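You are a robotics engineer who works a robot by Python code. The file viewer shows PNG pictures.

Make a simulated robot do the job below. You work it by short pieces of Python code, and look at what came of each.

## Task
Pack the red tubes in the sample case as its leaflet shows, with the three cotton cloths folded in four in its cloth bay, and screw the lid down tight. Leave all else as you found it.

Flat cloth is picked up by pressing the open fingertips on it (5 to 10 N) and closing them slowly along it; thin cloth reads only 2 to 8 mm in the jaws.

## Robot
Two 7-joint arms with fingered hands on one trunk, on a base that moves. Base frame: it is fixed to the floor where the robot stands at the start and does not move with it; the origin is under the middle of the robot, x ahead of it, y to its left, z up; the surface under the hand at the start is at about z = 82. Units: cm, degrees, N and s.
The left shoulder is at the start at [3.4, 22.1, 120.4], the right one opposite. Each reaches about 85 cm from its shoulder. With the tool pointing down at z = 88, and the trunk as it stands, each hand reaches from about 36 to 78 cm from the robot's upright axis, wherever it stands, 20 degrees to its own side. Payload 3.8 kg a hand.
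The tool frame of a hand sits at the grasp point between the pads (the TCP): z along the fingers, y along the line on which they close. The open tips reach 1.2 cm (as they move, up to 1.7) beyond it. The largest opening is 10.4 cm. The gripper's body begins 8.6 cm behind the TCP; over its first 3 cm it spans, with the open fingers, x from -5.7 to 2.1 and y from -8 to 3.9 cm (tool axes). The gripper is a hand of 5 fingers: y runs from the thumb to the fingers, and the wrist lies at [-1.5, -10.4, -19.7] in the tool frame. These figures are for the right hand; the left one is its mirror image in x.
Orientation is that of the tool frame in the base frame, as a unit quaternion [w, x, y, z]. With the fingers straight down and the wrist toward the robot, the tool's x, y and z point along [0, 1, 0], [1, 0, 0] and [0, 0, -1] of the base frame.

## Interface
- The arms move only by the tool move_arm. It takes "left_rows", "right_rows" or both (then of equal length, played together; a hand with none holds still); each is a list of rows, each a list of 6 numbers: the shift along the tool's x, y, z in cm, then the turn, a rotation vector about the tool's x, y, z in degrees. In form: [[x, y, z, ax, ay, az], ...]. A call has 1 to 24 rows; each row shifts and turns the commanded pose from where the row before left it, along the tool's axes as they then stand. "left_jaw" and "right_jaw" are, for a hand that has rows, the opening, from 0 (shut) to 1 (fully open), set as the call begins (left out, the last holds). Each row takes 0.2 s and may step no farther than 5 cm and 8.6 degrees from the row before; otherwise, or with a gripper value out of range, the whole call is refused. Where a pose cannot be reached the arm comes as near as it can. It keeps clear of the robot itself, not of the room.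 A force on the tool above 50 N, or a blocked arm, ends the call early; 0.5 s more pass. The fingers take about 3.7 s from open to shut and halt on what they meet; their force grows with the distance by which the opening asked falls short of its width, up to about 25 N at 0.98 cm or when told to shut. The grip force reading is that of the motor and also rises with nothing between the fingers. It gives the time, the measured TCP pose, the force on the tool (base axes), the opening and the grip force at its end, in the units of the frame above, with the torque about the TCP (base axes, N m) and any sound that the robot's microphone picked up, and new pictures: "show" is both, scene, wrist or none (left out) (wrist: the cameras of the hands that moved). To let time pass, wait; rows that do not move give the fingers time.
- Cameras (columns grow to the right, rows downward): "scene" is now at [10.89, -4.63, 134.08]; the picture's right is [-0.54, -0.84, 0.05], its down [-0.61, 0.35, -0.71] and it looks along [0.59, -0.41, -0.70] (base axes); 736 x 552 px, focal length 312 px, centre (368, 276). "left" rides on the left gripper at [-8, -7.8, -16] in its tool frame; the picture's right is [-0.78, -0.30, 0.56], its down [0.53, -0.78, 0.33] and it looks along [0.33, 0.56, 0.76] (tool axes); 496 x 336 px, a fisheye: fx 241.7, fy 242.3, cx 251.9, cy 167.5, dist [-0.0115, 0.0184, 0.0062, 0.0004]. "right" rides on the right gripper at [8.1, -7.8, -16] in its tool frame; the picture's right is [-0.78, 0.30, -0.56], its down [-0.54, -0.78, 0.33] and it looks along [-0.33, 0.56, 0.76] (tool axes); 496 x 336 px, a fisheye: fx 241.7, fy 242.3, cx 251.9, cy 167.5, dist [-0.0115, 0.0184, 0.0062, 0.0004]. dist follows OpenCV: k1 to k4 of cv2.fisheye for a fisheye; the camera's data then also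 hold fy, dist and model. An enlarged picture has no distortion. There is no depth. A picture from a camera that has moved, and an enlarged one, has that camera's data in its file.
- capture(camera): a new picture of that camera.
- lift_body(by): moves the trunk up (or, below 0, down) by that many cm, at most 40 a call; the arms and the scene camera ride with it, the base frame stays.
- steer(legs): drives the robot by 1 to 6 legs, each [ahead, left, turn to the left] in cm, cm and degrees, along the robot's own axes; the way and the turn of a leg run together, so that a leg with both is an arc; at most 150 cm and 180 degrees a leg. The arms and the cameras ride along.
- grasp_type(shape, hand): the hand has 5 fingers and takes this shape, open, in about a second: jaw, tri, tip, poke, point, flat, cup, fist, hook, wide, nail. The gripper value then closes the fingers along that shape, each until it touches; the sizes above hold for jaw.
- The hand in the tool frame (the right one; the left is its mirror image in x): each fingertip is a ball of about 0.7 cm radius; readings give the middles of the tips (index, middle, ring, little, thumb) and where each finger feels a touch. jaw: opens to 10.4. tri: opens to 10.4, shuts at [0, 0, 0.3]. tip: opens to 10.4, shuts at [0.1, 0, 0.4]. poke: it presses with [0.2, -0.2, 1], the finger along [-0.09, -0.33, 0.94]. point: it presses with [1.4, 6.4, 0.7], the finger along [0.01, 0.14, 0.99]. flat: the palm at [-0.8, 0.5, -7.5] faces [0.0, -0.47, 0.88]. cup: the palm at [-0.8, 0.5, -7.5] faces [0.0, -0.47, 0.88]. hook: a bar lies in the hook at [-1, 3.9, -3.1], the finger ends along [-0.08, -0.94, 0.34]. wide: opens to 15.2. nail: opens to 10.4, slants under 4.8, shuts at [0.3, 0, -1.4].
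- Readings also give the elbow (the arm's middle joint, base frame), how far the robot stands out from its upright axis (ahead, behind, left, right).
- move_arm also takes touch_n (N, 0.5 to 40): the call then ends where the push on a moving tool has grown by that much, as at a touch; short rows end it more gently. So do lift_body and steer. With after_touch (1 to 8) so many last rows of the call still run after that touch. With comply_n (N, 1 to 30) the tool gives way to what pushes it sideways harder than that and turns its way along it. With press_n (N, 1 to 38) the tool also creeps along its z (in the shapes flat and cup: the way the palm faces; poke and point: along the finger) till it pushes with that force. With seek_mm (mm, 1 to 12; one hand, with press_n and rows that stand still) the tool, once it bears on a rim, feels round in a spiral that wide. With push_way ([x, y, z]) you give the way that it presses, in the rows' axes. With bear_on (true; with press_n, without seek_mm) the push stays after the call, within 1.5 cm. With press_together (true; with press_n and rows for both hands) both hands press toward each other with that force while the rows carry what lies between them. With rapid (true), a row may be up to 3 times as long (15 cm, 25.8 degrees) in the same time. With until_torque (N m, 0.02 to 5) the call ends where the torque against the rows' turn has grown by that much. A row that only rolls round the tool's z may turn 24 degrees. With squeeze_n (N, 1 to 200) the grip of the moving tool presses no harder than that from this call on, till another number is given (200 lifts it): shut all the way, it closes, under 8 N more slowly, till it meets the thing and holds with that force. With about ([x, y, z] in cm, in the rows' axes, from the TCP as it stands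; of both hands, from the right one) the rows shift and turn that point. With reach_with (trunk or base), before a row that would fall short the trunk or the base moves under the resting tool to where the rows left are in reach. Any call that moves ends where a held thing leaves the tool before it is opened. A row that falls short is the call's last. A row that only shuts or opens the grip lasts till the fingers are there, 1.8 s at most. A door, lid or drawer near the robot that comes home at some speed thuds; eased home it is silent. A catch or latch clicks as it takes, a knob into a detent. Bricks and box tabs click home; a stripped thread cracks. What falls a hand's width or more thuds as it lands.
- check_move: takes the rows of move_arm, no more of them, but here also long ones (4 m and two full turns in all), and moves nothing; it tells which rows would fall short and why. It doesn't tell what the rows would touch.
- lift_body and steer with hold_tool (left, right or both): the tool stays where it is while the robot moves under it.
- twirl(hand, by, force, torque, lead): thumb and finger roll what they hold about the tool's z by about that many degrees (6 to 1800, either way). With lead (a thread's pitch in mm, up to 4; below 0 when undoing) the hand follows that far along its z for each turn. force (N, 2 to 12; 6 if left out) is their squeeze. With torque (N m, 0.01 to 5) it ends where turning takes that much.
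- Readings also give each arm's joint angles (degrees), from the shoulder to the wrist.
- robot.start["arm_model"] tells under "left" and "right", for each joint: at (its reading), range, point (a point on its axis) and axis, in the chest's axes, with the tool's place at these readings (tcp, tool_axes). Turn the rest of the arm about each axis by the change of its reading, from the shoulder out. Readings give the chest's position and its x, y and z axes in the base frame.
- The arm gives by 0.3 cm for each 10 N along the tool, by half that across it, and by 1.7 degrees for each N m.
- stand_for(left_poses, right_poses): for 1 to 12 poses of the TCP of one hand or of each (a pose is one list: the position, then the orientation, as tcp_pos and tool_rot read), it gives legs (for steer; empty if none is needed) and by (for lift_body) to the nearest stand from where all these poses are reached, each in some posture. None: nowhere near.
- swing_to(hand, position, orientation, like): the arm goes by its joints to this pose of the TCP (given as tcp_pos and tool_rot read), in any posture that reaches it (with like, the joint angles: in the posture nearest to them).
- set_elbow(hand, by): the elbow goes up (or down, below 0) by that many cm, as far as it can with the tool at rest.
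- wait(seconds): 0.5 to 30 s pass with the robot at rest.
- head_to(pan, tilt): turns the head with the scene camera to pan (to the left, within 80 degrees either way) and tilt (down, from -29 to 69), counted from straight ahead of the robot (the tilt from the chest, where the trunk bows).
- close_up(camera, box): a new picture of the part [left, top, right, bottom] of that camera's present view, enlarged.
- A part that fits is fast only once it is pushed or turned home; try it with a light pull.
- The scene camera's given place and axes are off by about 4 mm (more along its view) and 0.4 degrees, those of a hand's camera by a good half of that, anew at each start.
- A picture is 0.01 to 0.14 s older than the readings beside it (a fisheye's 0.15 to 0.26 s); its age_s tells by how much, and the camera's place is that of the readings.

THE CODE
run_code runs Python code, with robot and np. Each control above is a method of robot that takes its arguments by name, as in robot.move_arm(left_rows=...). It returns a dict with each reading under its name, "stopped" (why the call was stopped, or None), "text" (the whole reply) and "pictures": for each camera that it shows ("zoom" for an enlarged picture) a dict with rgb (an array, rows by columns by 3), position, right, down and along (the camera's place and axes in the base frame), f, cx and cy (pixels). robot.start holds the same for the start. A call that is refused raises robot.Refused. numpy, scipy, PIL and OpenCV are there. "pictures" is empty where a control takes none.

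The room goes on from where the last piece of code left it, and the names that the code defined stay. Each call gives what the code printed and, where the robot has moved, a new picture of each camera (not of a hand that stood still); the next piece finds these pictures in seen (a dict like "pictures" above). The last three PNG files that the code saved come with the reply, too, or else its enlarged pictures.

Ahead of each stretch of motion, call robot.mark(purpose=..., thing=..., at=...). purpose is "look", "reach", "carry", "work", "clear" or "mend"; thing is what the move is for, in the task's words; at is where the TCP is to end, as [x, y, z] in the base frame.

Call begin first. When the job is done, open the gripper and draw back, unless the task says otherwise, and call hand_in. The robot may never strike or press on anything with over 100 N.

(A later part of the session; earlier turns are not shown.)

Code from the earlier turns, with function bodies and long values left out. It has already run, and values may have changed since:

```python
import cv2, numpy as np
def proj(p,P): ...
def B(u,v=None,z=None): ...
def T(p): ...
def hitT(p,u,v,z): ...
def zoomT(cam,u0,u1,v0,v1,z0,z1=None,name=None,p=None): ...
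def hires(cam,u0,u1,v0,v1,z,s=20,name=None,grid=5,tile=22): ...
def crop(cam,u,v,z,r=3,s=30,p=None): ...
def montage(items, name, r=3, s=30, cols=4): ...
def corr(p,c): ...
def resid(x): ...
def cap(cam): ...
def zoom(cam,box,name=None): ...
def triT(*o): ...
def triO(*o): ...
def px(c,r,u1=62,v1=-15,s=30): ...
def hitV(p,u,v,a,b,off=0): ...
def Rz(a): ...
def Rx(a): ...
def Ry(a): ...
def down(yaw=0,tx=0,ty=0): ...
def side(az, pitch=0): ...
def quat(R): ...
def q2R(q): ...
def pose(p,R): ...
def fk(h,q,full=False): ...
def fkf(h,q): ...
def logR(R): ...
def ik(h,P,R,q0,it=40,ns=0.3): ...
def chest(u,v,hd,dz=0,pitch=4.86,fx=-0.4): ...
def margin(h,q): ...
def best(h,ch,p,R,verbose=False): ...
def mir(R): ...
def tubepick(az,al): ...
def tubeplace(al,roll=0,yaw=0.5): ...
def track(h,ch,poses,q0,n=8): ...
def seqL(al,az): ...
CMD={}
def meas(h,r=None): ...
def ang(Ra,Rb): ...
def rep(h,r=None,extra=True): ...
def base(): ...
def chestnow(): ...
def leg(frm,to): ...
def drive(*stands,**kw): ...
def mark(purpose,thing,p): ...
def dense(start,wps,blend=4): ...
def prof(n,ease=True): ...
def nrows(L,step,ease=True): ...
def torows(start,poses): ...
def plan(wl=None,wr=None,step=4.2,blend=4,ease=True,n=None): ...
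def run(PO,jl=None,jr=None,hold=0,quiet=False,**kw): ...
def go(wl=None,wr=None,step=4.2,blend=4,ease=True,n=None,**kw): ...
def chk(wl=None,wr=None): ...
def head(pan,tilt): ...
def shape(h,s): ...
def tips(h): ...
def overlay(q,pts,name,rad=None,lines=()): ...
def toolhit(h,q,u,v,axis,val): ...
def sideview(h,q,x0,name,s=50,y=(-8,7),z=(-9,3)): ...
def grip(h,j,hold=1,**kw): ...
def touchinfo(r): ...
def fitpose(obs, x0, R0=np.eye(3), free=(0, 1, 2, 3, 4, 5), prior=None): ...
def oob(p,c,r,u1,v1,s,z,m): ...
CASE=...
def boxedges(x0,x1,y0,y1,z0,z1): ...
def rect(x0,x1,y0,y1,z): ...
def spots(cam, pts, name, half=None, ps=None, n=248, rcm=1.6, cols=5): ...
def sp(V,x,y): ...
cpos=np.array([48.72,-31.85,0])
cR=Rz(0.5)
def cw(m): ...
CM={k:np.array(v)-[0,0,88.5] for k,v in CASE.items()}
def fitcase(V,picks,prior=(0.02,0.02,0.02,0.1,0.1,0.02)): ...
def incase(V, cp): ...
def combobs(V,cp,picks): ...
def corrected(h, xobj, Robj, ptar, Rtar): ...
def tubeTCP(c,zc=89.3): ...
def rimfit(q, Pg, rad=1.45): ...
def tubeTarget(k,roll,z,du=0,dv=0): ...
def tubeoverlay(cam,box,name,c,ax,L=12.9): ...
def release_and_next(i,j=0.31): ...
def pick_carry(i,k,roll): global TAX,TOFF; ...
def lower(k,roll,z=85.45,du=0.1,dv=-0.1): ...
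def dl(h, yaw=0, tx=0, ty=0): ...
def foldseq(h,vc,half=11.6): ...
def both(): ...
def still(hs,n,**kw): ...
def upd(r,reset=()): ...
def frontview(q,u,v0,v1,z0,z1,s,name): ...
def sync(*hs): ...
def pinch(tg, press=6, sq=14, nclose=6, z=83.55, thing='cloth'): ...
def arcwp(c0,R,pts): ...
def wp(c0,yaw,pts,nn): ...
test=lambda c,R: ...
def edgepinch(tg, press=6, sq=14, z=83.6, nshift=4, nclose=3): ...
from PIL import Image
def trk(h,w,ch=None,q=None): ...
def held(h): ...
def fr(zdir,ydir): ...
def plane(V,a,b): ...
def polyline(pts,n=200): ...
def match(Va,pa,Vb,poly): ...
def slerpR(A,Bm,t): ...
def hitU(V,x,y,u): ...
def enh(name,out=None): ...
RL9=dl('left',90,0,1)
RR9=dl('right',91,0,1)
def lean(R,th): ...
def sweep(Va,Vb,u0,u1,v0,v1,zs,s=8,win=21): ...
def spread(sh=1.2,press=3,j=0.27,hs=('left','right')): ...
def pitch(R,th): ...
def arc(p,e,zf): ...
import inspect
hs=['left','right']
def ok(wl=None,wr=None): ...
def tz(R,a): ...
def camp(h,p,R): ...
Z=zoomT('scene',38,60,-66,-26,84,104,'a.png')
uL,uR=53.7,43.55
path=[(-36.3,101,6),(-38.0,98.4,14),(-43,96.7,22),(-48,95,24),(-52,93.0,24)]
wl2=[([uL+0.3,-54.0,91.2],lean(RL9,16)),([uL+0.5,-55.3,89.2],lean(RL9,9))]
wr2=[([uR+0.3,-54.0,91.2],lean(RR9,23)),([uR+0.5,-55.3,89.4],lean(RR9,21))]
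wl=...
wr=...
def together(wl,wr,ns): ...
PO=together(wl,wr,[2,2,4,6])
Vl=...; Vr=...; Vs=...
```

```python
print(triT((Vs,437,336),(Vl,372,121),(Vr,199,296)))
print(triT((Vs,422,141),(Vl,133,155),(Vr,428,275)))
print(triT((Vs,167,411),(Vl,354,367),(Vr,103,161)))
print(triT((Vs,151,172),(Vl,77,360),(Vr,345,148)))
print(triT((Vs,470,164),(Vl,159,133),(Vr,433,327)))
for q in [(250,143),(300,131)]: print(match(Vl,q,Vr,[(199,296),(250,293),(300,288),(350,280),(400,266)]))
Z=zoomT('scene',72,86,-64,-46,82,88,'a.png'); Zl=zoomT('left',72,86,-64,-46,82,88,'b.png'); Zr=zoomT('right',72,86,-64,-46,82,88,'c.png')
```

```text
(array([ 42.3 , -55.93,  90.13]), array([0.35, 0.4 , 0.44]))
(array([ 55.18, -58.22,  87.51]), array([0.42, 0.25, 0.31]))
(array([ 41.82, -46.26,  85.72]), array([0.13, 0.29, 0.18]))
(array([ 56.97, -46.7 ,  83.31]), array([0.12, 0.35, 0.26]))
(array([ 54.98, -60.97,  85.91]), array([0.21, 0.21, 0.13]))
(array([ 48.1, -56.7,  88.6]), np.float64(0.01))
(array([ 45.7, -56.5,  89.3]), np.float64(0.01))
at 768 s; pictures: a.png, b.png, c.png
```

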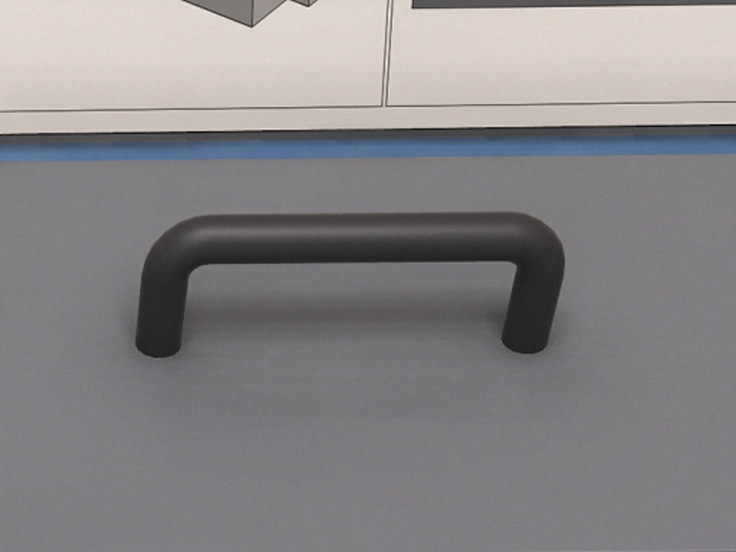

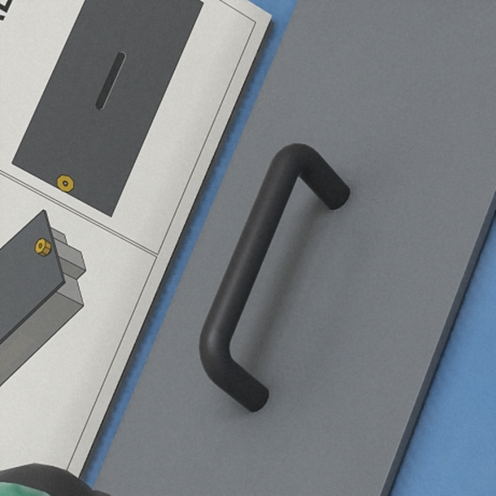

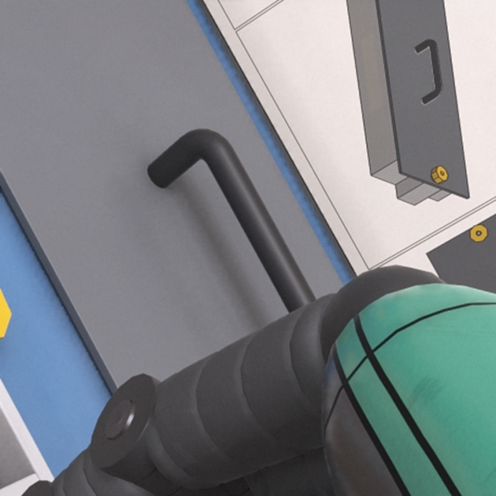

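```python
RP=dl('right',60,0,0)
wr=[([44.3,-56,96],dl('right',55)),([44.3,-52.8,91.5],RP),([44.3,-53.6,89.3],RP)]
wr2=[([44.7,-56.8,88.2],RP),([44.8,-57.0,86.6],RP)]
if ok(None,wr+wr2):
    mark('work','brown cloth',[44.8,-57,86.6])
    r=go(None,wr,step=2.5,blend=1.5,jr=0.03,quiet=True)
    r=go(None,wr2,step=1.0,blend=1,touch_n=6)
    mark('clear','brown cloth',[48,-62,100])
    p=CMD['right'][0].copy()
    r=go(None,[(p+[0,-0.3,3.5],RP),([46,-64,100],dl('right',30))],step=2.5,blend=1.5,hold=1,jr=0.35)
    Vs=zoomT('scene',38,60,-66,-40,83,90,'a.png'); Vl=zoomT('left',40,58,-61,-43,83,88,'b.png'); Vr=zoomT('right',40,58,-62,-43,83,88,'c.png')
```

```text
right t 773.2 p [ 44.8  -57.04  86.62] dcmd [-0.   -0.04  0.02] 0.28 F [-0.45 -0.5   0.6 ] gap 0.47 gf 0.0 stop None
   q [ 32.  56. -41. 113.  73. -60. -23.] elb [ 14. -86. 106.]
right t 776.0 p [ 46.03 -64.12 100.07] dcmd [ 0.03 -0.12  0.07] 0.14 F [-0.22 -0.52  0.1 ] gap 3.58 gf 0.1 stop None
   q [ 37.  70. -28. 124.  71. -68.  13.] elb [ 12. -90. 112.]
at 776 s; pictures: scene, right, a.png, b.png, c.png
```

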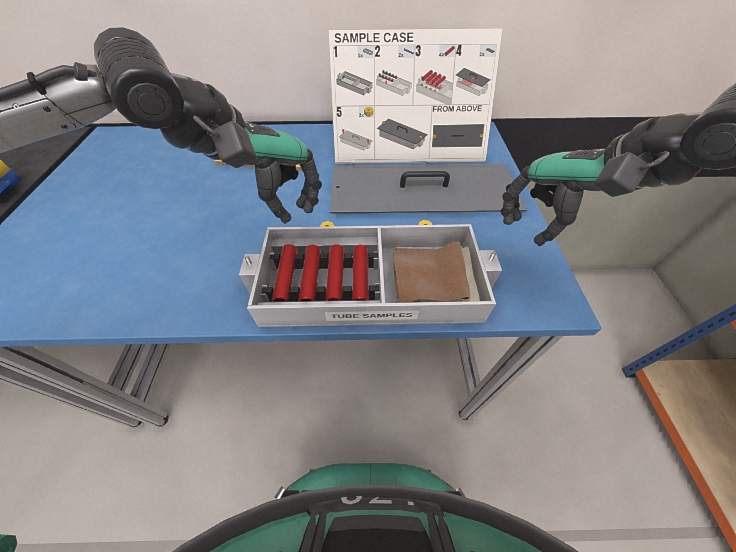

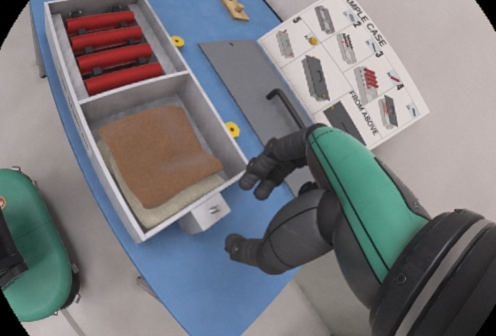

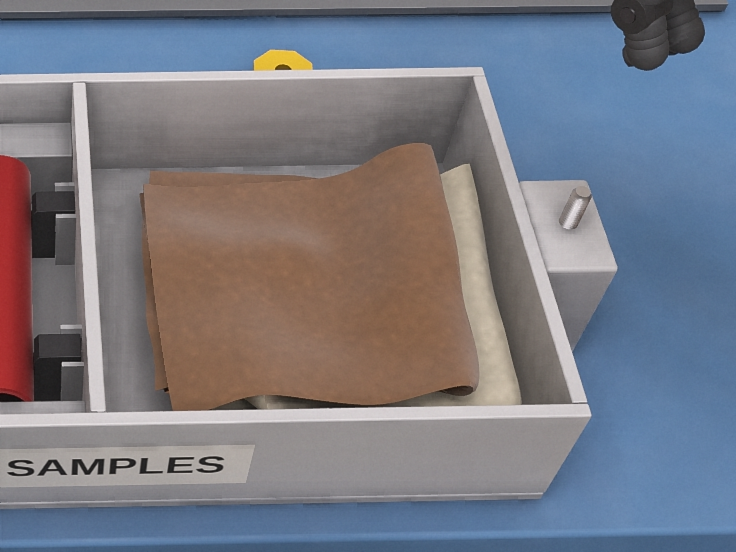

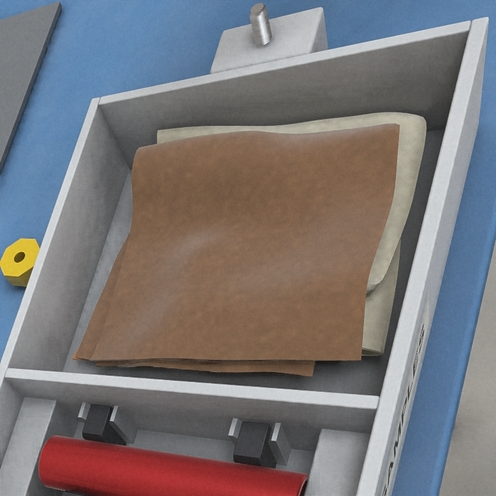

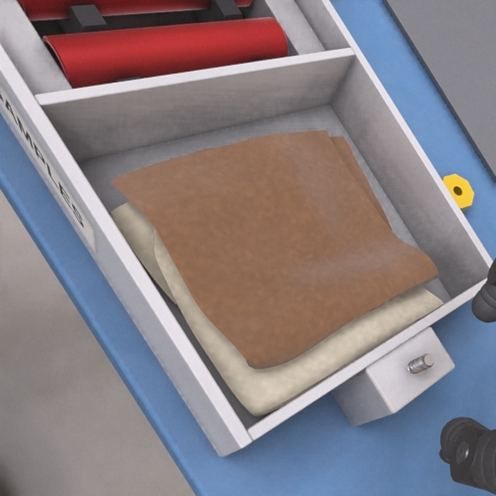

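```python
print(triT((Vs,475,388),(Vl,399,125),(Vr,252,365)))
a=zoom('scene',[328,55,420,108],'a.png'); b=zoom('scene',[405,55,500,108],'b.png'); c=zoom('scene',[328,104,495,162],'c.png')
im=Image.new('RGB',(1472,1104),'white')
for k,(V,xy) in enumerate([(a,(0,0)),(b,(736,0)),(c,(0,552))]): im.paste(Image.fromarray(V['rgb']),xy)
d=zoomT('scene',39,58,-45,-18,83,88); im.paste(Image.fromarray(d['rgb']),(736,552)); im.save('d.png')
zoomT('left',39,58,-44,-20,83,88,'e.png')
print(CASE); print(CM)
```

```text
(array([ 42.41, -58.6 ,  86.53]), array([0.06, 0.23, 0.26]))
{'NL': (-9.48, 11.4, 88.5), 'FL': (9.48, 11.4, 88.5), 'NR': (-9.48, -29.5, 88.5), 'FR': (9.48, -29.5, 88.5), 'dNl': (-8.88, -10.8, 88.5), 'dNr': (-8.88, -11.4, 88.5), 'dFl': (8.88, -10.8, 88.5), 'dFr': (8.88, -11.4, 88.5), 'sL': (0, 13.0, 90.5), 'sR': (0, -31.1, 90.5)}
{'NL': array([-9.48, 11.4 ,  0.  ]), 'FL': array([ 9.48, 11.4 ,  0.  ]), 'NR': array([ -9.48, -29.5 ,   0.  ]), 'FR': array([  9.48, -29.5 ,   0.  ]), 'dNl': array([ -8.88, -10.8 ,   0.  ]), 'dNr': array([ -8.88, -11.4 ,   0.  ]), 'dFl': array([  8.88, -10.8 ,   0.  ]), 'dFr': array([  8.88, -11.4 ,   0.  ]), 'sL': array([ 0., 13.,  2.]), 'sR': array([  0. , -31.1,   2. ]), 'iNL': array([-8.88, 10.8 ,  0.  ]), 'iFL': array([ 8.88, 10.8 ,  0.  ])}
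at 776 s; pictures: c.png, d.png, e.png
```

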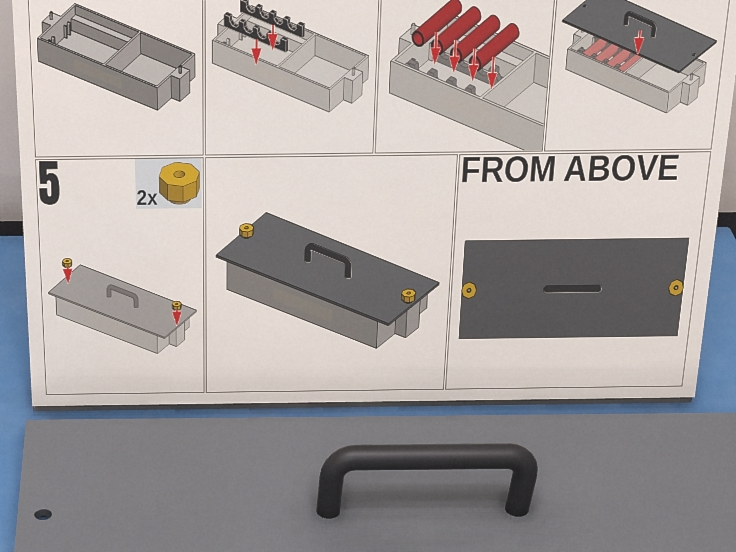

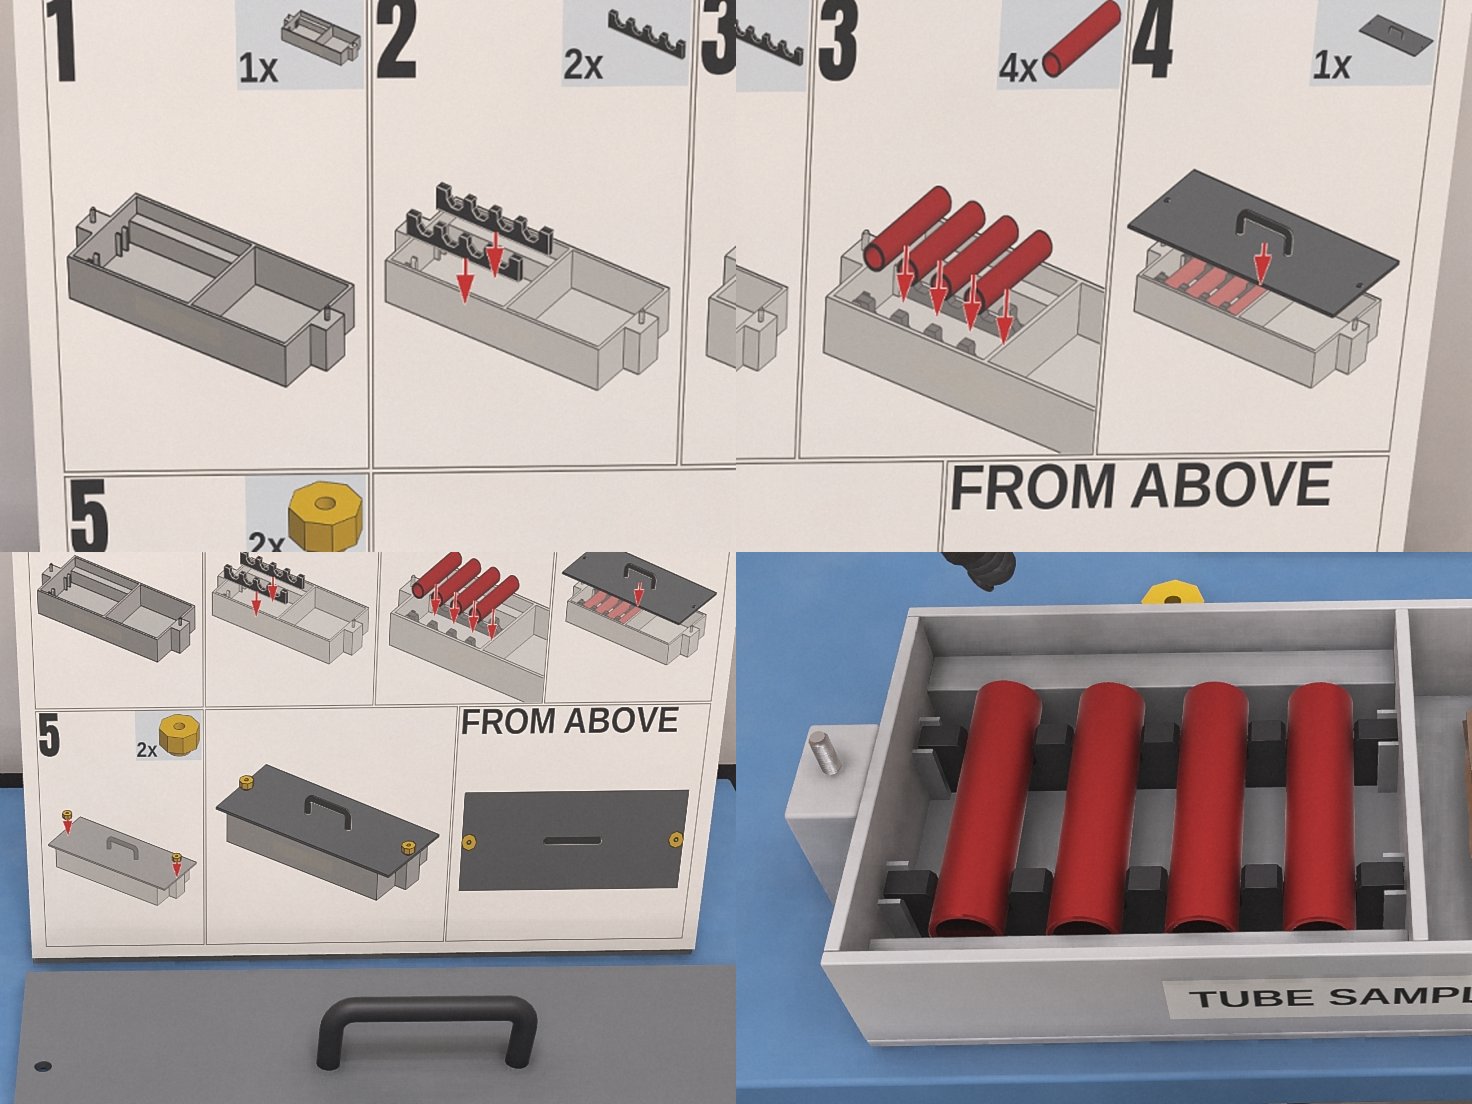

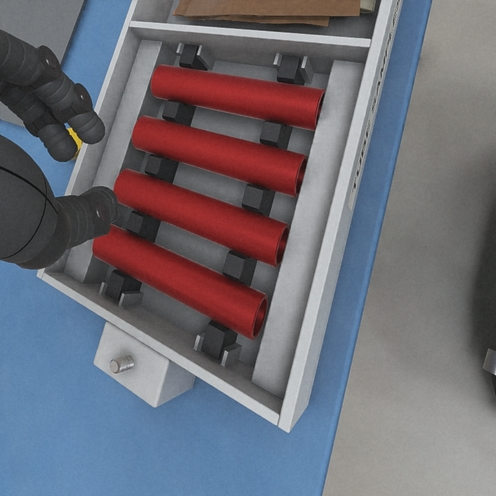

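```python
print('footL',triT((Z,158,345),(Zl,258,401),(Zr,158,177)),'footR',triT((Z,525,341),(Zl,341,199)))
for q in [(230,239),(350,238),(490,236)]: print(match(Z,q,Zl,[(213,345),(252,255),(291,165)]),match(Z,q,Zr,[(213,150),(297,310)]))
Vs=zoomT('scene',60,90,-80,-28,82,83,'a.png'); Vl=zoomT('left',60,90,-80,-28,82,83,'b.png')
Vn=zoomT('left',60,66,-57,-50,82,85,'c.png')
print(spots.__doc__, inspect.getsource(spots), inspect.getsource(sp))
```

```text
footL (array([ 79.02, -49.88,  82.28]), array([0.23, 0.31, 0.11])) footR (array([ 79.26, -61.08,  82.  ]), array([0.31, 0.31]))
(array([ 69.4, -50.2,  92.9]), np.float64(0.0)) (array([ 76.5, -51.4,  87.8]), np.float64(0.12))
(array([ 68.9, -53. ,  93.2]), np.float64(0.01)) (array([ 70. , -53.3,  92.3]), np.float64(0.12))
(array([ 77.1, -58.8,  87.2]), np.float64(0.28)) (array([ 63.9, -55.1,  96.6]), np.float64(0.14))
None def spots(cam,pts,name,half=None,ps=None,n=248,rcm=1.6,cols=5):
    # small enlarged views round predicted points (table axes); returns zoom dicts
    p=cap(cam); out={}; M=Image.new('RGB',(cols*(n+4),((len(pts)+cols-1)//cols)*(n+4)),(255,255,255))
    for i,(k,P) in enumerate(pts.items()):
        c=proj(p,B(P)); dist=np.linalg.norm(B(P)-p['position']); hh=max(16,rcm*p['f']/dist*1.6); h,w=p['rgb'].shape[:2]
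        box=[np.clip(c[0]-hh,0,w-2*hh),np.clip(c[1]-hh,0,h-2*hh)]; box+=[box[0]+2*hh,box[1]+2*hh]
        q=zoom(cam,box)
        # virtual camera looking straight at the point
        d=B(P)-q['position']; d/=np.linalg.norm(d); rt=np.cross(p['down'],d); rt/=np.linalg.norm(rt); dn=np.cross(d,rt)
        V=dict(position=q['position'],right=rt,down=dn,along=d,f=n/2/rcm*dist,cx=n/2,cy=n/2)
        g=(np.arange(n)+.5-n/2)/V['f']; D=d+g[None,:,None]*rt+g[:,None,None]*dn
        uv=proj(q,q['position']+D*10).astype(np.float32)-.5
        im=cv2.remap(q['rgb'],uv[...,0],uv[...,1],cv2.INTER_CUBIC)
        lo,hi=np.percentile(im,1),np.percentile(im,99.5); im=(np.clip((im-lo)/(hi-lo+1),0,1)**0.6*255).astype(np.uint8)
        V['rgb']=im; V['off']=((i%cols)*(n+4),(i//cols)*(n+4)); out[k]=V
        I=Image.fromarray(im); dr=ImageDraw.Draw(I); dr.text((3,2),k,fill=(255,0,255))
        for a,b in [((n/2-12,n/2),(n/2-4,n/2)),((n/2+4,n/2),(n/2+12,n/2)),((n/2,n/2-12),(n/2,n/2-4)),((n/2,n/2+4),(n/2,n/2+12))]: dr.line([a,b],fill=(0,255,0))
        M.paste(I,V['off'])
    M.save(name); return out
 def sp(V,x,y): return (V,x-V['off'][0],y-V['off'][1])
at 776 s; pictures: a.png, b.png, c.png
```

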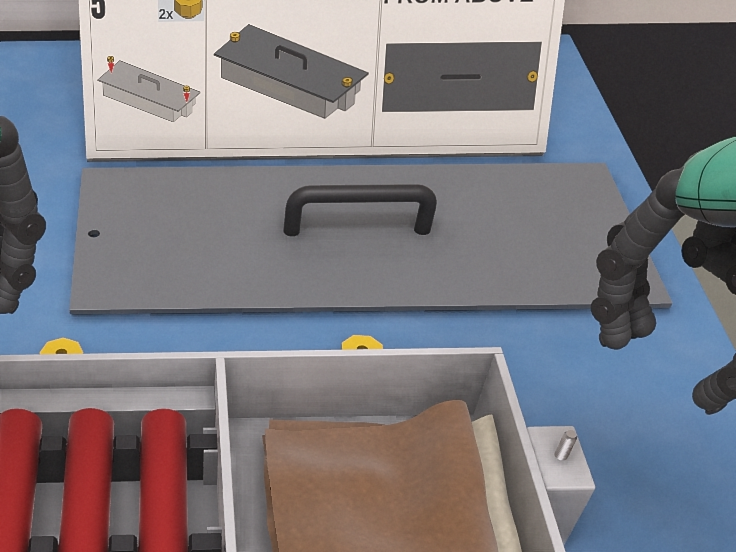

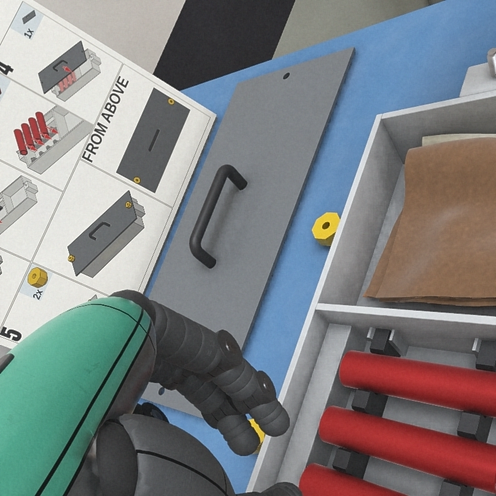

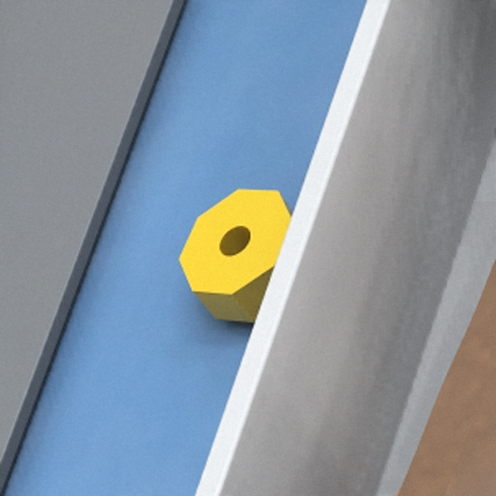

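```python
print([hitU(Z,*q,78.8).round(2) for q in [(350,213),(350,238),(350,263),(162,300),(532,300)]])
chh=chest(9,-36,0)
for h,w in (('right',[([60,-57,98],dl('right',10)),([78.8,-55.1,87],dl('right',0)),([78.8,-55.1,97],dl('right',0)),([48.8,-41,97],dl('right',0)),([48.8,-41,93],dl('right',0)),([63,-53.3,84],dl('right',90)),([49,-63.1,91],dl('right',70))]),
            ('left',[([63,-31.5,84],dl('left',90)),([63,-31.5,95],dl('left',90)),([48.6,-8,96],dl('left',80)),([48.6,-19,91],dl('left',70))])):
    trk(h,w,chh)
mark('reach','lid',[53.8,-59,100])
r=drive((9,-36,0)); rep('left'); rep('right')
```

```text
[array([ 78.8 , -55.08,  87.17]), array([ 78.8 , -55.2 ,  86.34]), array([ 78.8 , -55.32,  85.5 ]), array([ 78.8 , -49.96,  84.27]), array([ 78.8 , -60.88,  84.17])]
right [ 60 -57  98] margin 20.3 err 0.0 elbow z 109.9 [ 50.  58. -44. 117.  51. -75.  37.]
right [ 78.8 -55.1  87. ] margin 32.6 err 0.0 elbow z 107.6 [ 65.  24. -57.  56.  40. -57.  29.]
right [ 78.8 -55.1  97. ] margin 47.1 err 0.0 elbow z 108.5 [ 73.  27. -56.  63.  45. -68.  29.]
right [ 48.8 -41.   97. ] margin 11.1 err 0.0 elbow z 110.1 [ 71.  40. -76. 133.  38. -98.  82.]
right [ 48.8 -41.   93. ] margin 11.2 err 0.0 elbow z 112.0 [ 79.  42. -90. 131.  37. -90.  90.]
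right [ 63.  -53.3  84. ] margin 14.1 err 0.0 elbow z 110.6 [ 69.  41. -76.  68. 110. -66. -75.]
right [ 49.  -63.1  91. ] margin 29.8 err 0.0 elbow z 110.7 [ 52.  84. -61. 114. 110. -53. -53.]
left [ 63.  -31.5  84. ] margin 29.8 err 0.0 elbow z 108.3 [ 67.  27. -72.  67.  98. -63. -62.]
left [ 63.  -31.5  95. ] margin 40.8 err 0.0 elbow z 108.6 [ 72.  29. -64.  75.  96. -74. -52.]
left [48.6 -8.  96. ] margin 31.7 err 0.0 elbow z 111.0 [ 50.  84. -51. 112. 116. -66. -61.]
left [ 48.6 -19.   91. ] margin 22.5 err 0.0 elbow z 112.7 [ 46.  71. -54. 121.  90. -55. -30.]
base [  8.3 -35.4   0.3] stop None
left t 777.7 p [ 55.55 -24.23 101.94] dcmd [0. 0. 0.] 0.0 F [ 1.19 -0.28  0.4 ] gap 1.88 gf 0.1 stop None
   q [ 88.  60. -80. 118.  79. -59.  16.] elb [ 29.  10. 119.]
right t 777.7 p [ 54.17 -58.29 100.  ] dcmd [0. 0. 0.] 0.0 F [-0.   -0.54  0.1 ] gap 3.58 gf 0.1 stop None
   q [ 37.  70. -28. 124.  71. -68.  13.] elb [ 21. -85. 112.]
at 778 s; pictures: scene, right, left
```

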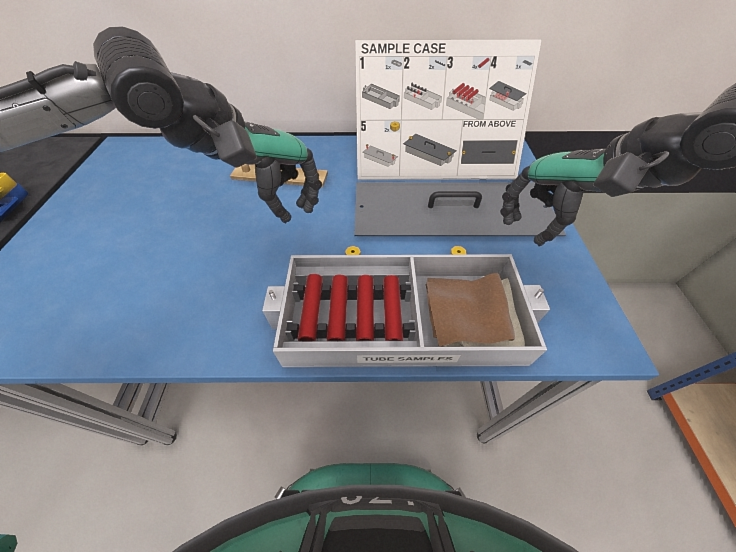

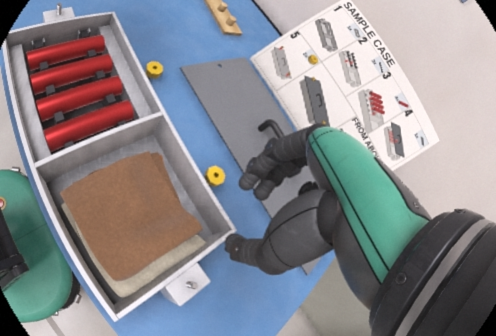

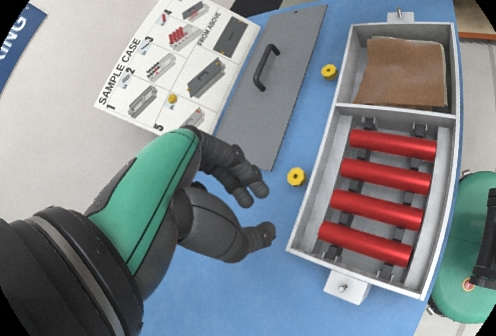

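```python
LM={'lNL':(-9.45,23.5,0),'lFL':(9.45,23.5,0),'lNR':(-9.45,-23.5,0),'lFR':(9.45,-23.5,0),'hL':(0,22.05,0),'hR':(0,-22.05,0),'fL':(0,5.5,0),'fR':(0,-5.5,0)}
LM={k:np.array(v,float) for k,v in LM.items()}
lpos=np.array([78.75,-55.2,82.5]); lR=np.eye(3)
pts={k:cpos+cR@CM[k] if cpos[2]>88 else np.r_[cpos[:2],88.5]+cR@CM[k] for k in ('NL','FL','NR','FR','sL','sR')}
pts.update({k:lpos+lR@v for k,v in LM.items()}); pts['nL']=np.array([63,-31.5,84]); pts['nR']=np.array([63,-53.3,84])
print(cpos,{k:v.round(1).tolist() for k,v in pts.items()})
def vis(cam,pts):
    p=cap(cam); h,w=p['rgb'].shape[:2]; o={}
    for k,P in pts.items():
        c=proj(p,B(P))
        if 6<c[0]<w-6 and 6<c[1]<h-6 and (B(P)-p['position'])@p['along']>0: o[k]=P
    return o
Ss=spots('scene',vis('scene',pts),'a.png',cols=6,rcm=2.0,n=240); Sl=spots('left',vis('left',pts),'b.png',cols=6,rcm=2.0,n=240); Sr=spots('right',vis('right',pts),'c.png',cols=6,rcm=2.0,n=240)
```

```text
[ 48.72 -31.85   0.  ] {'NL': [39.1, -20.5, 88.5], 'FL': [58.1, -20.4, 88.5], 'NR': [39.5, -61.4, 88.5], 'FR': [58.5, -61.3, 88.5], 'sL': [48.6, -18.9, 90.5], 'sR': [49.0, -62.9, 90.5], 'lNL': [69.3, -31.7, 82.5], 'lFL': [88.2, -31.7, 82.5], 'lNR': [69.3, -78.7, 82.5], 'lFR': [88.2, -78.7, 82.5], 'hL': [78.8, -33.2, 82.5], 'hR': [78.8, -77.2, 82.5], 'fL': [78.8, -49.7, 82.5], 'fR': [78.8, -60.7, 82.5], 'nL': [63.0, -31.5, 84.0], 'nR': [63.0, -53.3, 84.0]}
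at 778 s; pictures: a.png, b.png, c.png
```

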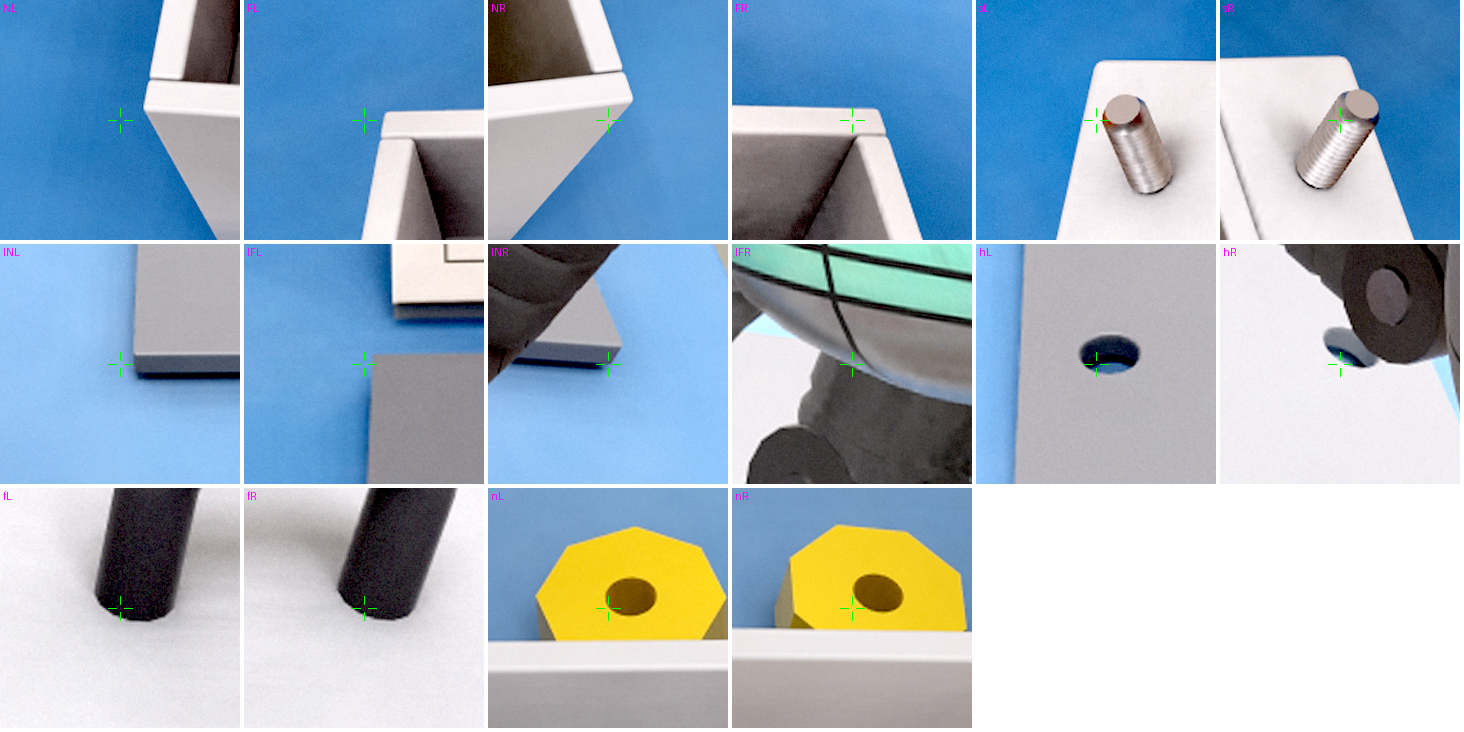

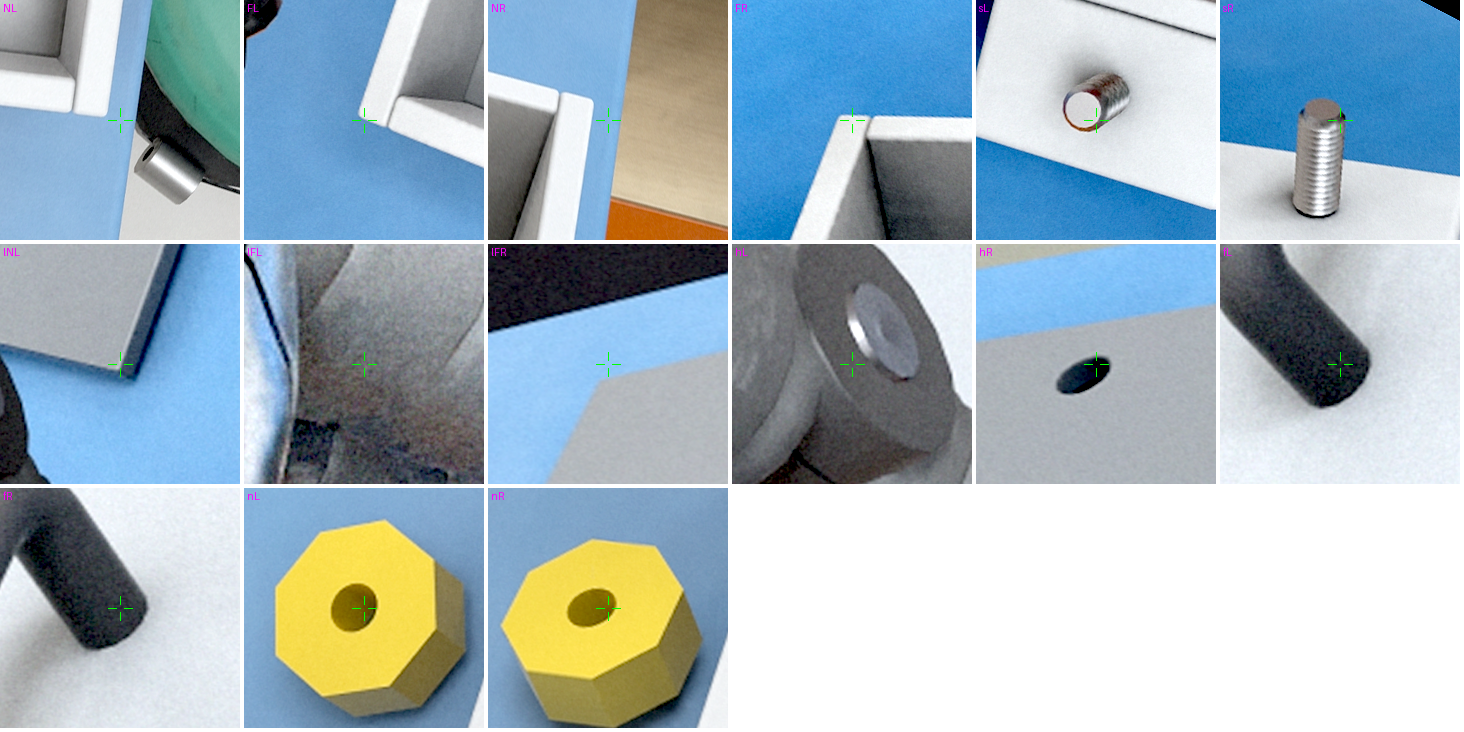

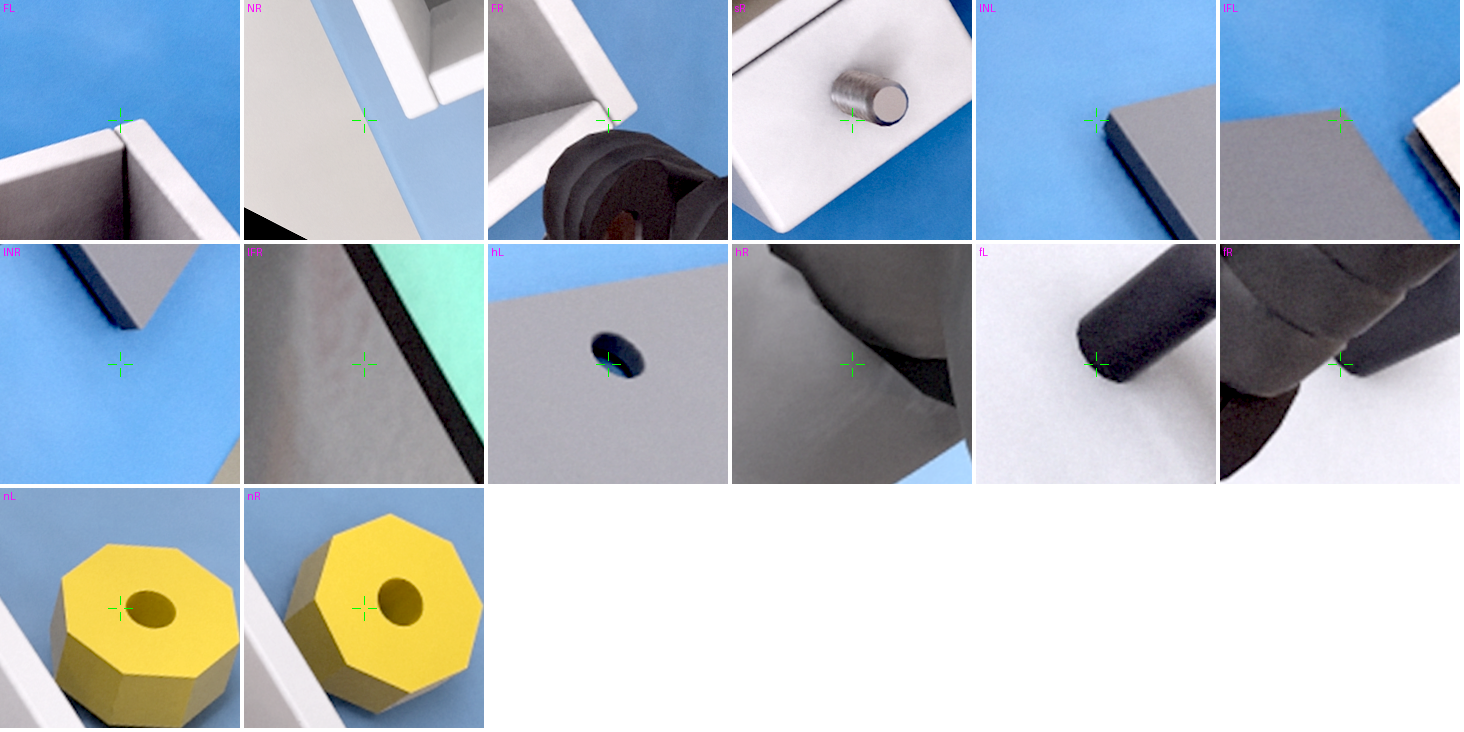

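```python
PS={'NL':(143,107),'FL':(385,112),'NR':(634,99),'FR':(878,108),'sL':(1123,109),'sR':(1361,104),'lNL':(134,353),'lFL':(372,354),'lNR':(622,345),'hL':(1109,354),'hR':(1351,347),'fL':(135,601),'fR':(377,600),'nL':(631,596),'nR':(878,593)}
PL={'NL':(108,117),'FL':(357,115),'NR':(594,99),'FR':(839,115),'sL':(1082,110),'sR':(1323,113),'lNL':(121,371),'lFR':(599,381),'hR':(1084,375),'nL':(354,607),'nR':(592,607)}
PR={'FL':(143,118),'NR':(408,120),'FR':(639,108),'sR':(890,104),'lNL':(1110,113),'lFL':(1345,108),'lNR':(142,330),'hL':(618,355),'nL':(151,609),'nR':(400,601)}
PT={}
for k in pts:
    o=[sp(S[k],*P_[k]) for S,P_ in ((Ss,PS),(Sl,PL),(Sr,PR)) if k in P_]
    if len(o)>1: PT[k],e=triT(*o); print(k,PT[k].round(2),e.round(2),'| scene only',hitT(*sp(Ss[k],*PS[k]),pts[k][2]).round(2) if k in PS else '')
    elif k in PS: print(k,'scene only',hitT(*o[0],pts[k][2]).round(2))
for k,S,vs in (('nL',Sl,[(321,533),(385,520),(434,559),(436,629),(388,686),(323,697),(276,657),(276,588)]),('nR',Sl,[(529,571),(592,539),(657,547),(684,592),(658,645),(593,680),(526,671),(501,626)]),('nR',Sr,[(333,535),(391,513),(452,544),(483,604),(468,667),(411,694),(346,665),(315,600)])):
    Q=np.array([hitT(*sp(S[k],*v),PT[k][2]) for v in vs]); c=Q.mean(0); d=Q-c
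    a=np.degrees(np.arctan2(d[:,1],d[:,0])); print(k,c.round(2),np.linalg.norm(d,axis=1).round(2),(a%45).round(1))
```

```text
NL [ 39.39 -20.71  88.45] [0.16 0.16] | scene only [ 39.41 -20.88  88.5 ]
FL [ 58.38 -20.51  88.43] [0.16 0.15 0.12] | scene only [ 58.27 -20.7   88.5 ]
NR [ 39.92 -61.88  88.47] [0.19 0.14 0.29] | scene only [ 39.83 -62.04  88.5 ]
FR [ 58.85 -61.58  88.49] [0.26 0.14 0.27] | scene only [ 58.74 -61.82  88.5 ]
sL [ 48.97 -19.04  90.25] [0.15 0.15] | scene only [ 48.84 -19.28  90.5 ]
sR [ 49.46 -63.29  90.41] [0.23 0.14 0.3 ] | scene only [ 49.31 -63.45  90.5 ]
lNL [ 69.43 -31.75  82.55] [0.19 0.24 0.13] | scene only [ 69.56 -31.93  82.5 ]
lFL [ 87.75 -31.86  83.04] [0.01 0.01] | scene only [ 88.48 -31.83  82.5 ]
lNR [ 69.52 -78.55  82.96] [0.29 0.29] | scene only [ 69.77 -79.15  82.5 ]
hL [ 78.47 -33.38  83.01] [0.04 0.04] | scene only [ 79.01 -33.36  82.5 ]
hR [ 79.55 -77.89  82.02] [0.15 0.15] | scene only [ 79.22 -77.62  82.5 ]
fL scene only [ 78.95 -49.98  82.5 ]
fR scene only [ 78.98 -60.98  82.5 ]
nL [ 63.44 -31.67  83.81] [0.19 0.2  0.15] | scene only [ 63.27 -31.87  84.  ]
nR [ 63.52 -53.62  83.88] [0.25 0.19 0.24] | scene only [ 63.35 -53.81  84.  ]
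nL [ 63.28 -31.5   83.81] [1.58 1.6  1.6  1.58 1.57 1.59 1.6  1.57] [43.8 44.7 44.9 44.3 43.4 44.6  0.3 44.2]
nR [ 63.35 -53.38  83.88] [1.61 1.62 1.6  1.59 1.58 1.61 1.61 1.6 ] [16.7 17.5 17.  16.2 17.7 17.8 17.2 17.6]
nR [ 63.76 -53.5   83.88] [1.61 1.61 1.58 1.59 1.6  1.61 1.62 1.59] [17.1 17.  16.7 18.5 18.2 17.3 17.1 18.2]
at 778 s; pictures: none, as the robot has not moved
```

```python
mark('reach','lid',[79,-55.3,86.5])
shape('left','tip')
RN=dl('left',68); RHd=dl('right',0.2)
wl=[([61.5,-29.5,96],dl('left',62)),([63.3,-31.5,91],RN),([63.3,-31.5,87.5],RN)]
wr=[([72,-56,98],dl('right',8)),([79,-55.3,93.5],RHd),([79,-55.3,90],RHd)]
if ok(wl,wr):
    r=go(wl,wr,step=3.2,blend=3,hold=2,jl=0.44,jr=0.35)
    print(np.array(r['left_fingertips']).tolist()); print(np.array(r['right_fingertips']).tolist())
    Vl=zoomT('left',60,66.5,-35,-28,82,88,'a.png'); Vr=zoomT('right',75,83,-63,-47,82,91,'b.png'); Vs=zoomT('scene',58,84,-64,-26,82,92,'c.png')
```

```text
left tip [[-0.08, 5.7, 0.27], [0.96, -0.3, -4.53], [2.5, -0.71, -5.55], [3.7, -0.77, -6.17], [-0.04, -5.86, 0.22]] 9.8
left t 781.6 p [ 63.2  -31.59  87.54] dcmd [-0.1  -0.09  0.04] 0.41 F [ 0.69 -0.37  0.2 ] gap 4.62 gf 0.0 stop None
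   q [ 75.  34. -83.  81.  91. -49. -28.] elb [ 36.   0. 112.]
right t 781.6 p [ 78.93 -55.3   90.12] dcmd [-0.07 -0.    0.12] 0.28 F [-0.41 -0.59  0.  ] gap 3.58 gf 0.1 stop None
   q [ 63.  22. -46.  58.  35. -62.  24.] elb [ 37. -67. 108.]
[[-0.08, 2.98, 0.43], [0.9, -0.42, -4.71], [2.5, -0.71, -5.55], [3.55, -0.82, -6.22], [0.01, -3.03, 0.28]]
[[0.77, 2.56, 0.45], [-0.94, 2.48, 0.41], [-2.47, -0.7, -5.53], [-3.6, -0.87, -6.08], [-0.03, -2.6, 0.28]]
at 782 s; pictures: scene, right, left, a.png, b.png, c.png
```

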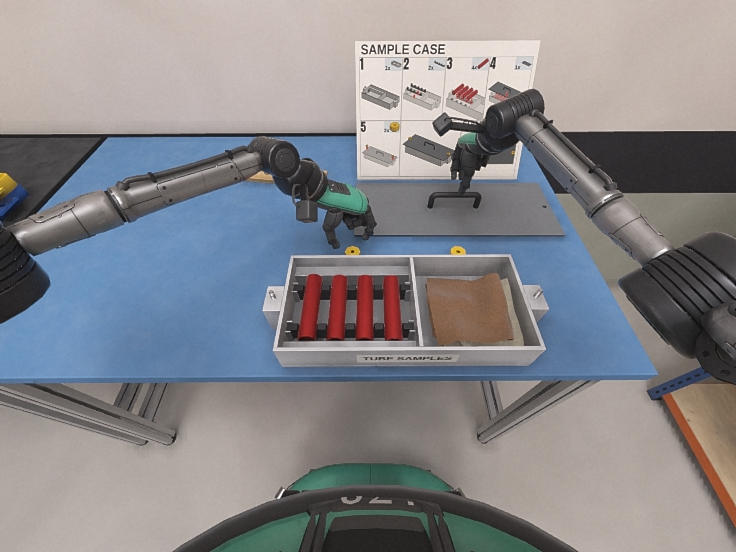

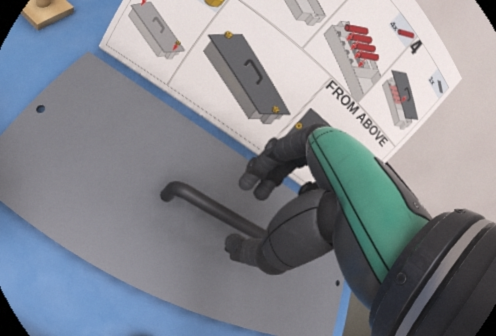

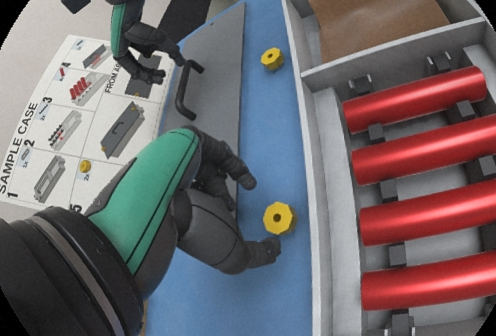

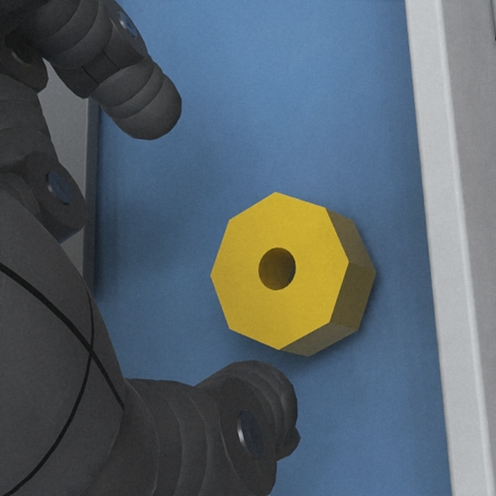

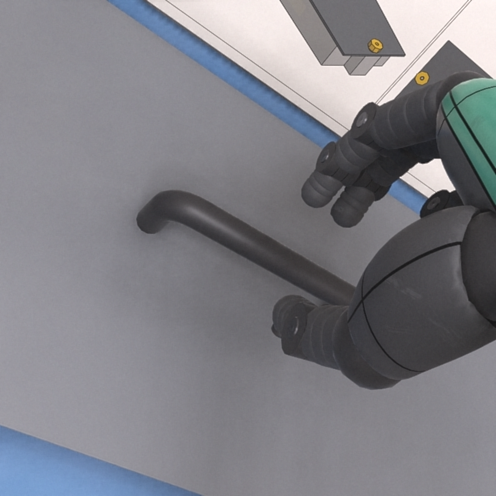

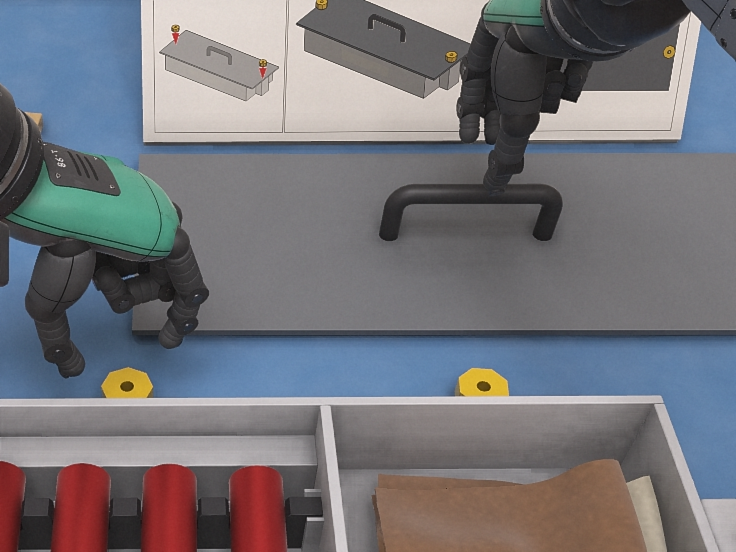

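```python
OCT=[np.array([1.595*np.cos(np.radians(45*k)),1.595*np.sin(np.radians(45*k)),0]) for k in range(8)]
def fitnut(V,vs,z0,R0=np.eye(3),free=(0,1,2,5)):
    Q=np.array([hitT(V,*v,z0) for v in vs]); c=Q.mean(0); d=(Q-c)@R0
    a=np.degrees(np.arctan2(d[:,1],d[:,0])); off=np.degrees(np.angle(np.exp(8j*np.radians(a)).mean()))/8
    ks=np.round((a-off)/45).astype(int)%8
    x,R,e=fitpose([(V,*v,OCT[k]) for v,k in zip(vs,ks)],[*c,0,0,off],R0,free=free); return x,R,e
x,R_,e=fitnut(Vl,[(276,192),(326,208),(347,263),(331,321),(279,349),(229,329),(210,274),(228,219)],83.9); print('nut',x.round(2),e)
print('tips pred',proj(Vl,B(tips('left')[[0,4]])).round(),'right',proj(Vr,B(tips('right')[[0,1,4]])).round())
pts={k:np.array([79,-55.4,82.5])+LM[k] for k in ('hL','hR','lFL','fL','lNL','lNR')}
Sr=spots('right',vis('right',pts),'a.png',cols=6,rcm=1.6,n=240)
print('bar',[hitT(Vr,*q,86.3).round(2) for q in [(200,214),(270,254),(335,291)]])
print(hitT(Vs,389,236,82.5).round(2),hitT(Vs,543,236,82.5).round(2),proj(Vs,B(tips('right')[[0,1,4]])).round(),proj(Vs,B(tips('left')[[0,4]])).round())
```

```text
nut [ 63.24 -31.65  83.89   0.     0.    -0.88] 0.03932159906106136
tips pred [[150. 106.]
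 [246. 403.]] right [[316. 193.]
 [346. 214.]
 [292. 315.]]
bar [array([ 79.42, -51.17,  86.3 ]), array([ 79.45, -54.92,  86.3 ]), array([ 79.48, -58.81,  86.3 ])]
[ 78.99 -50.03  82.5 ] [ 79.03 -61.05  82.5 ] [[468. 129.]
 [494. 129.]
 [494. 175.]] [[167. 340.]
 [ 71. 364.]]
at 782 s; pictures: a.png
```

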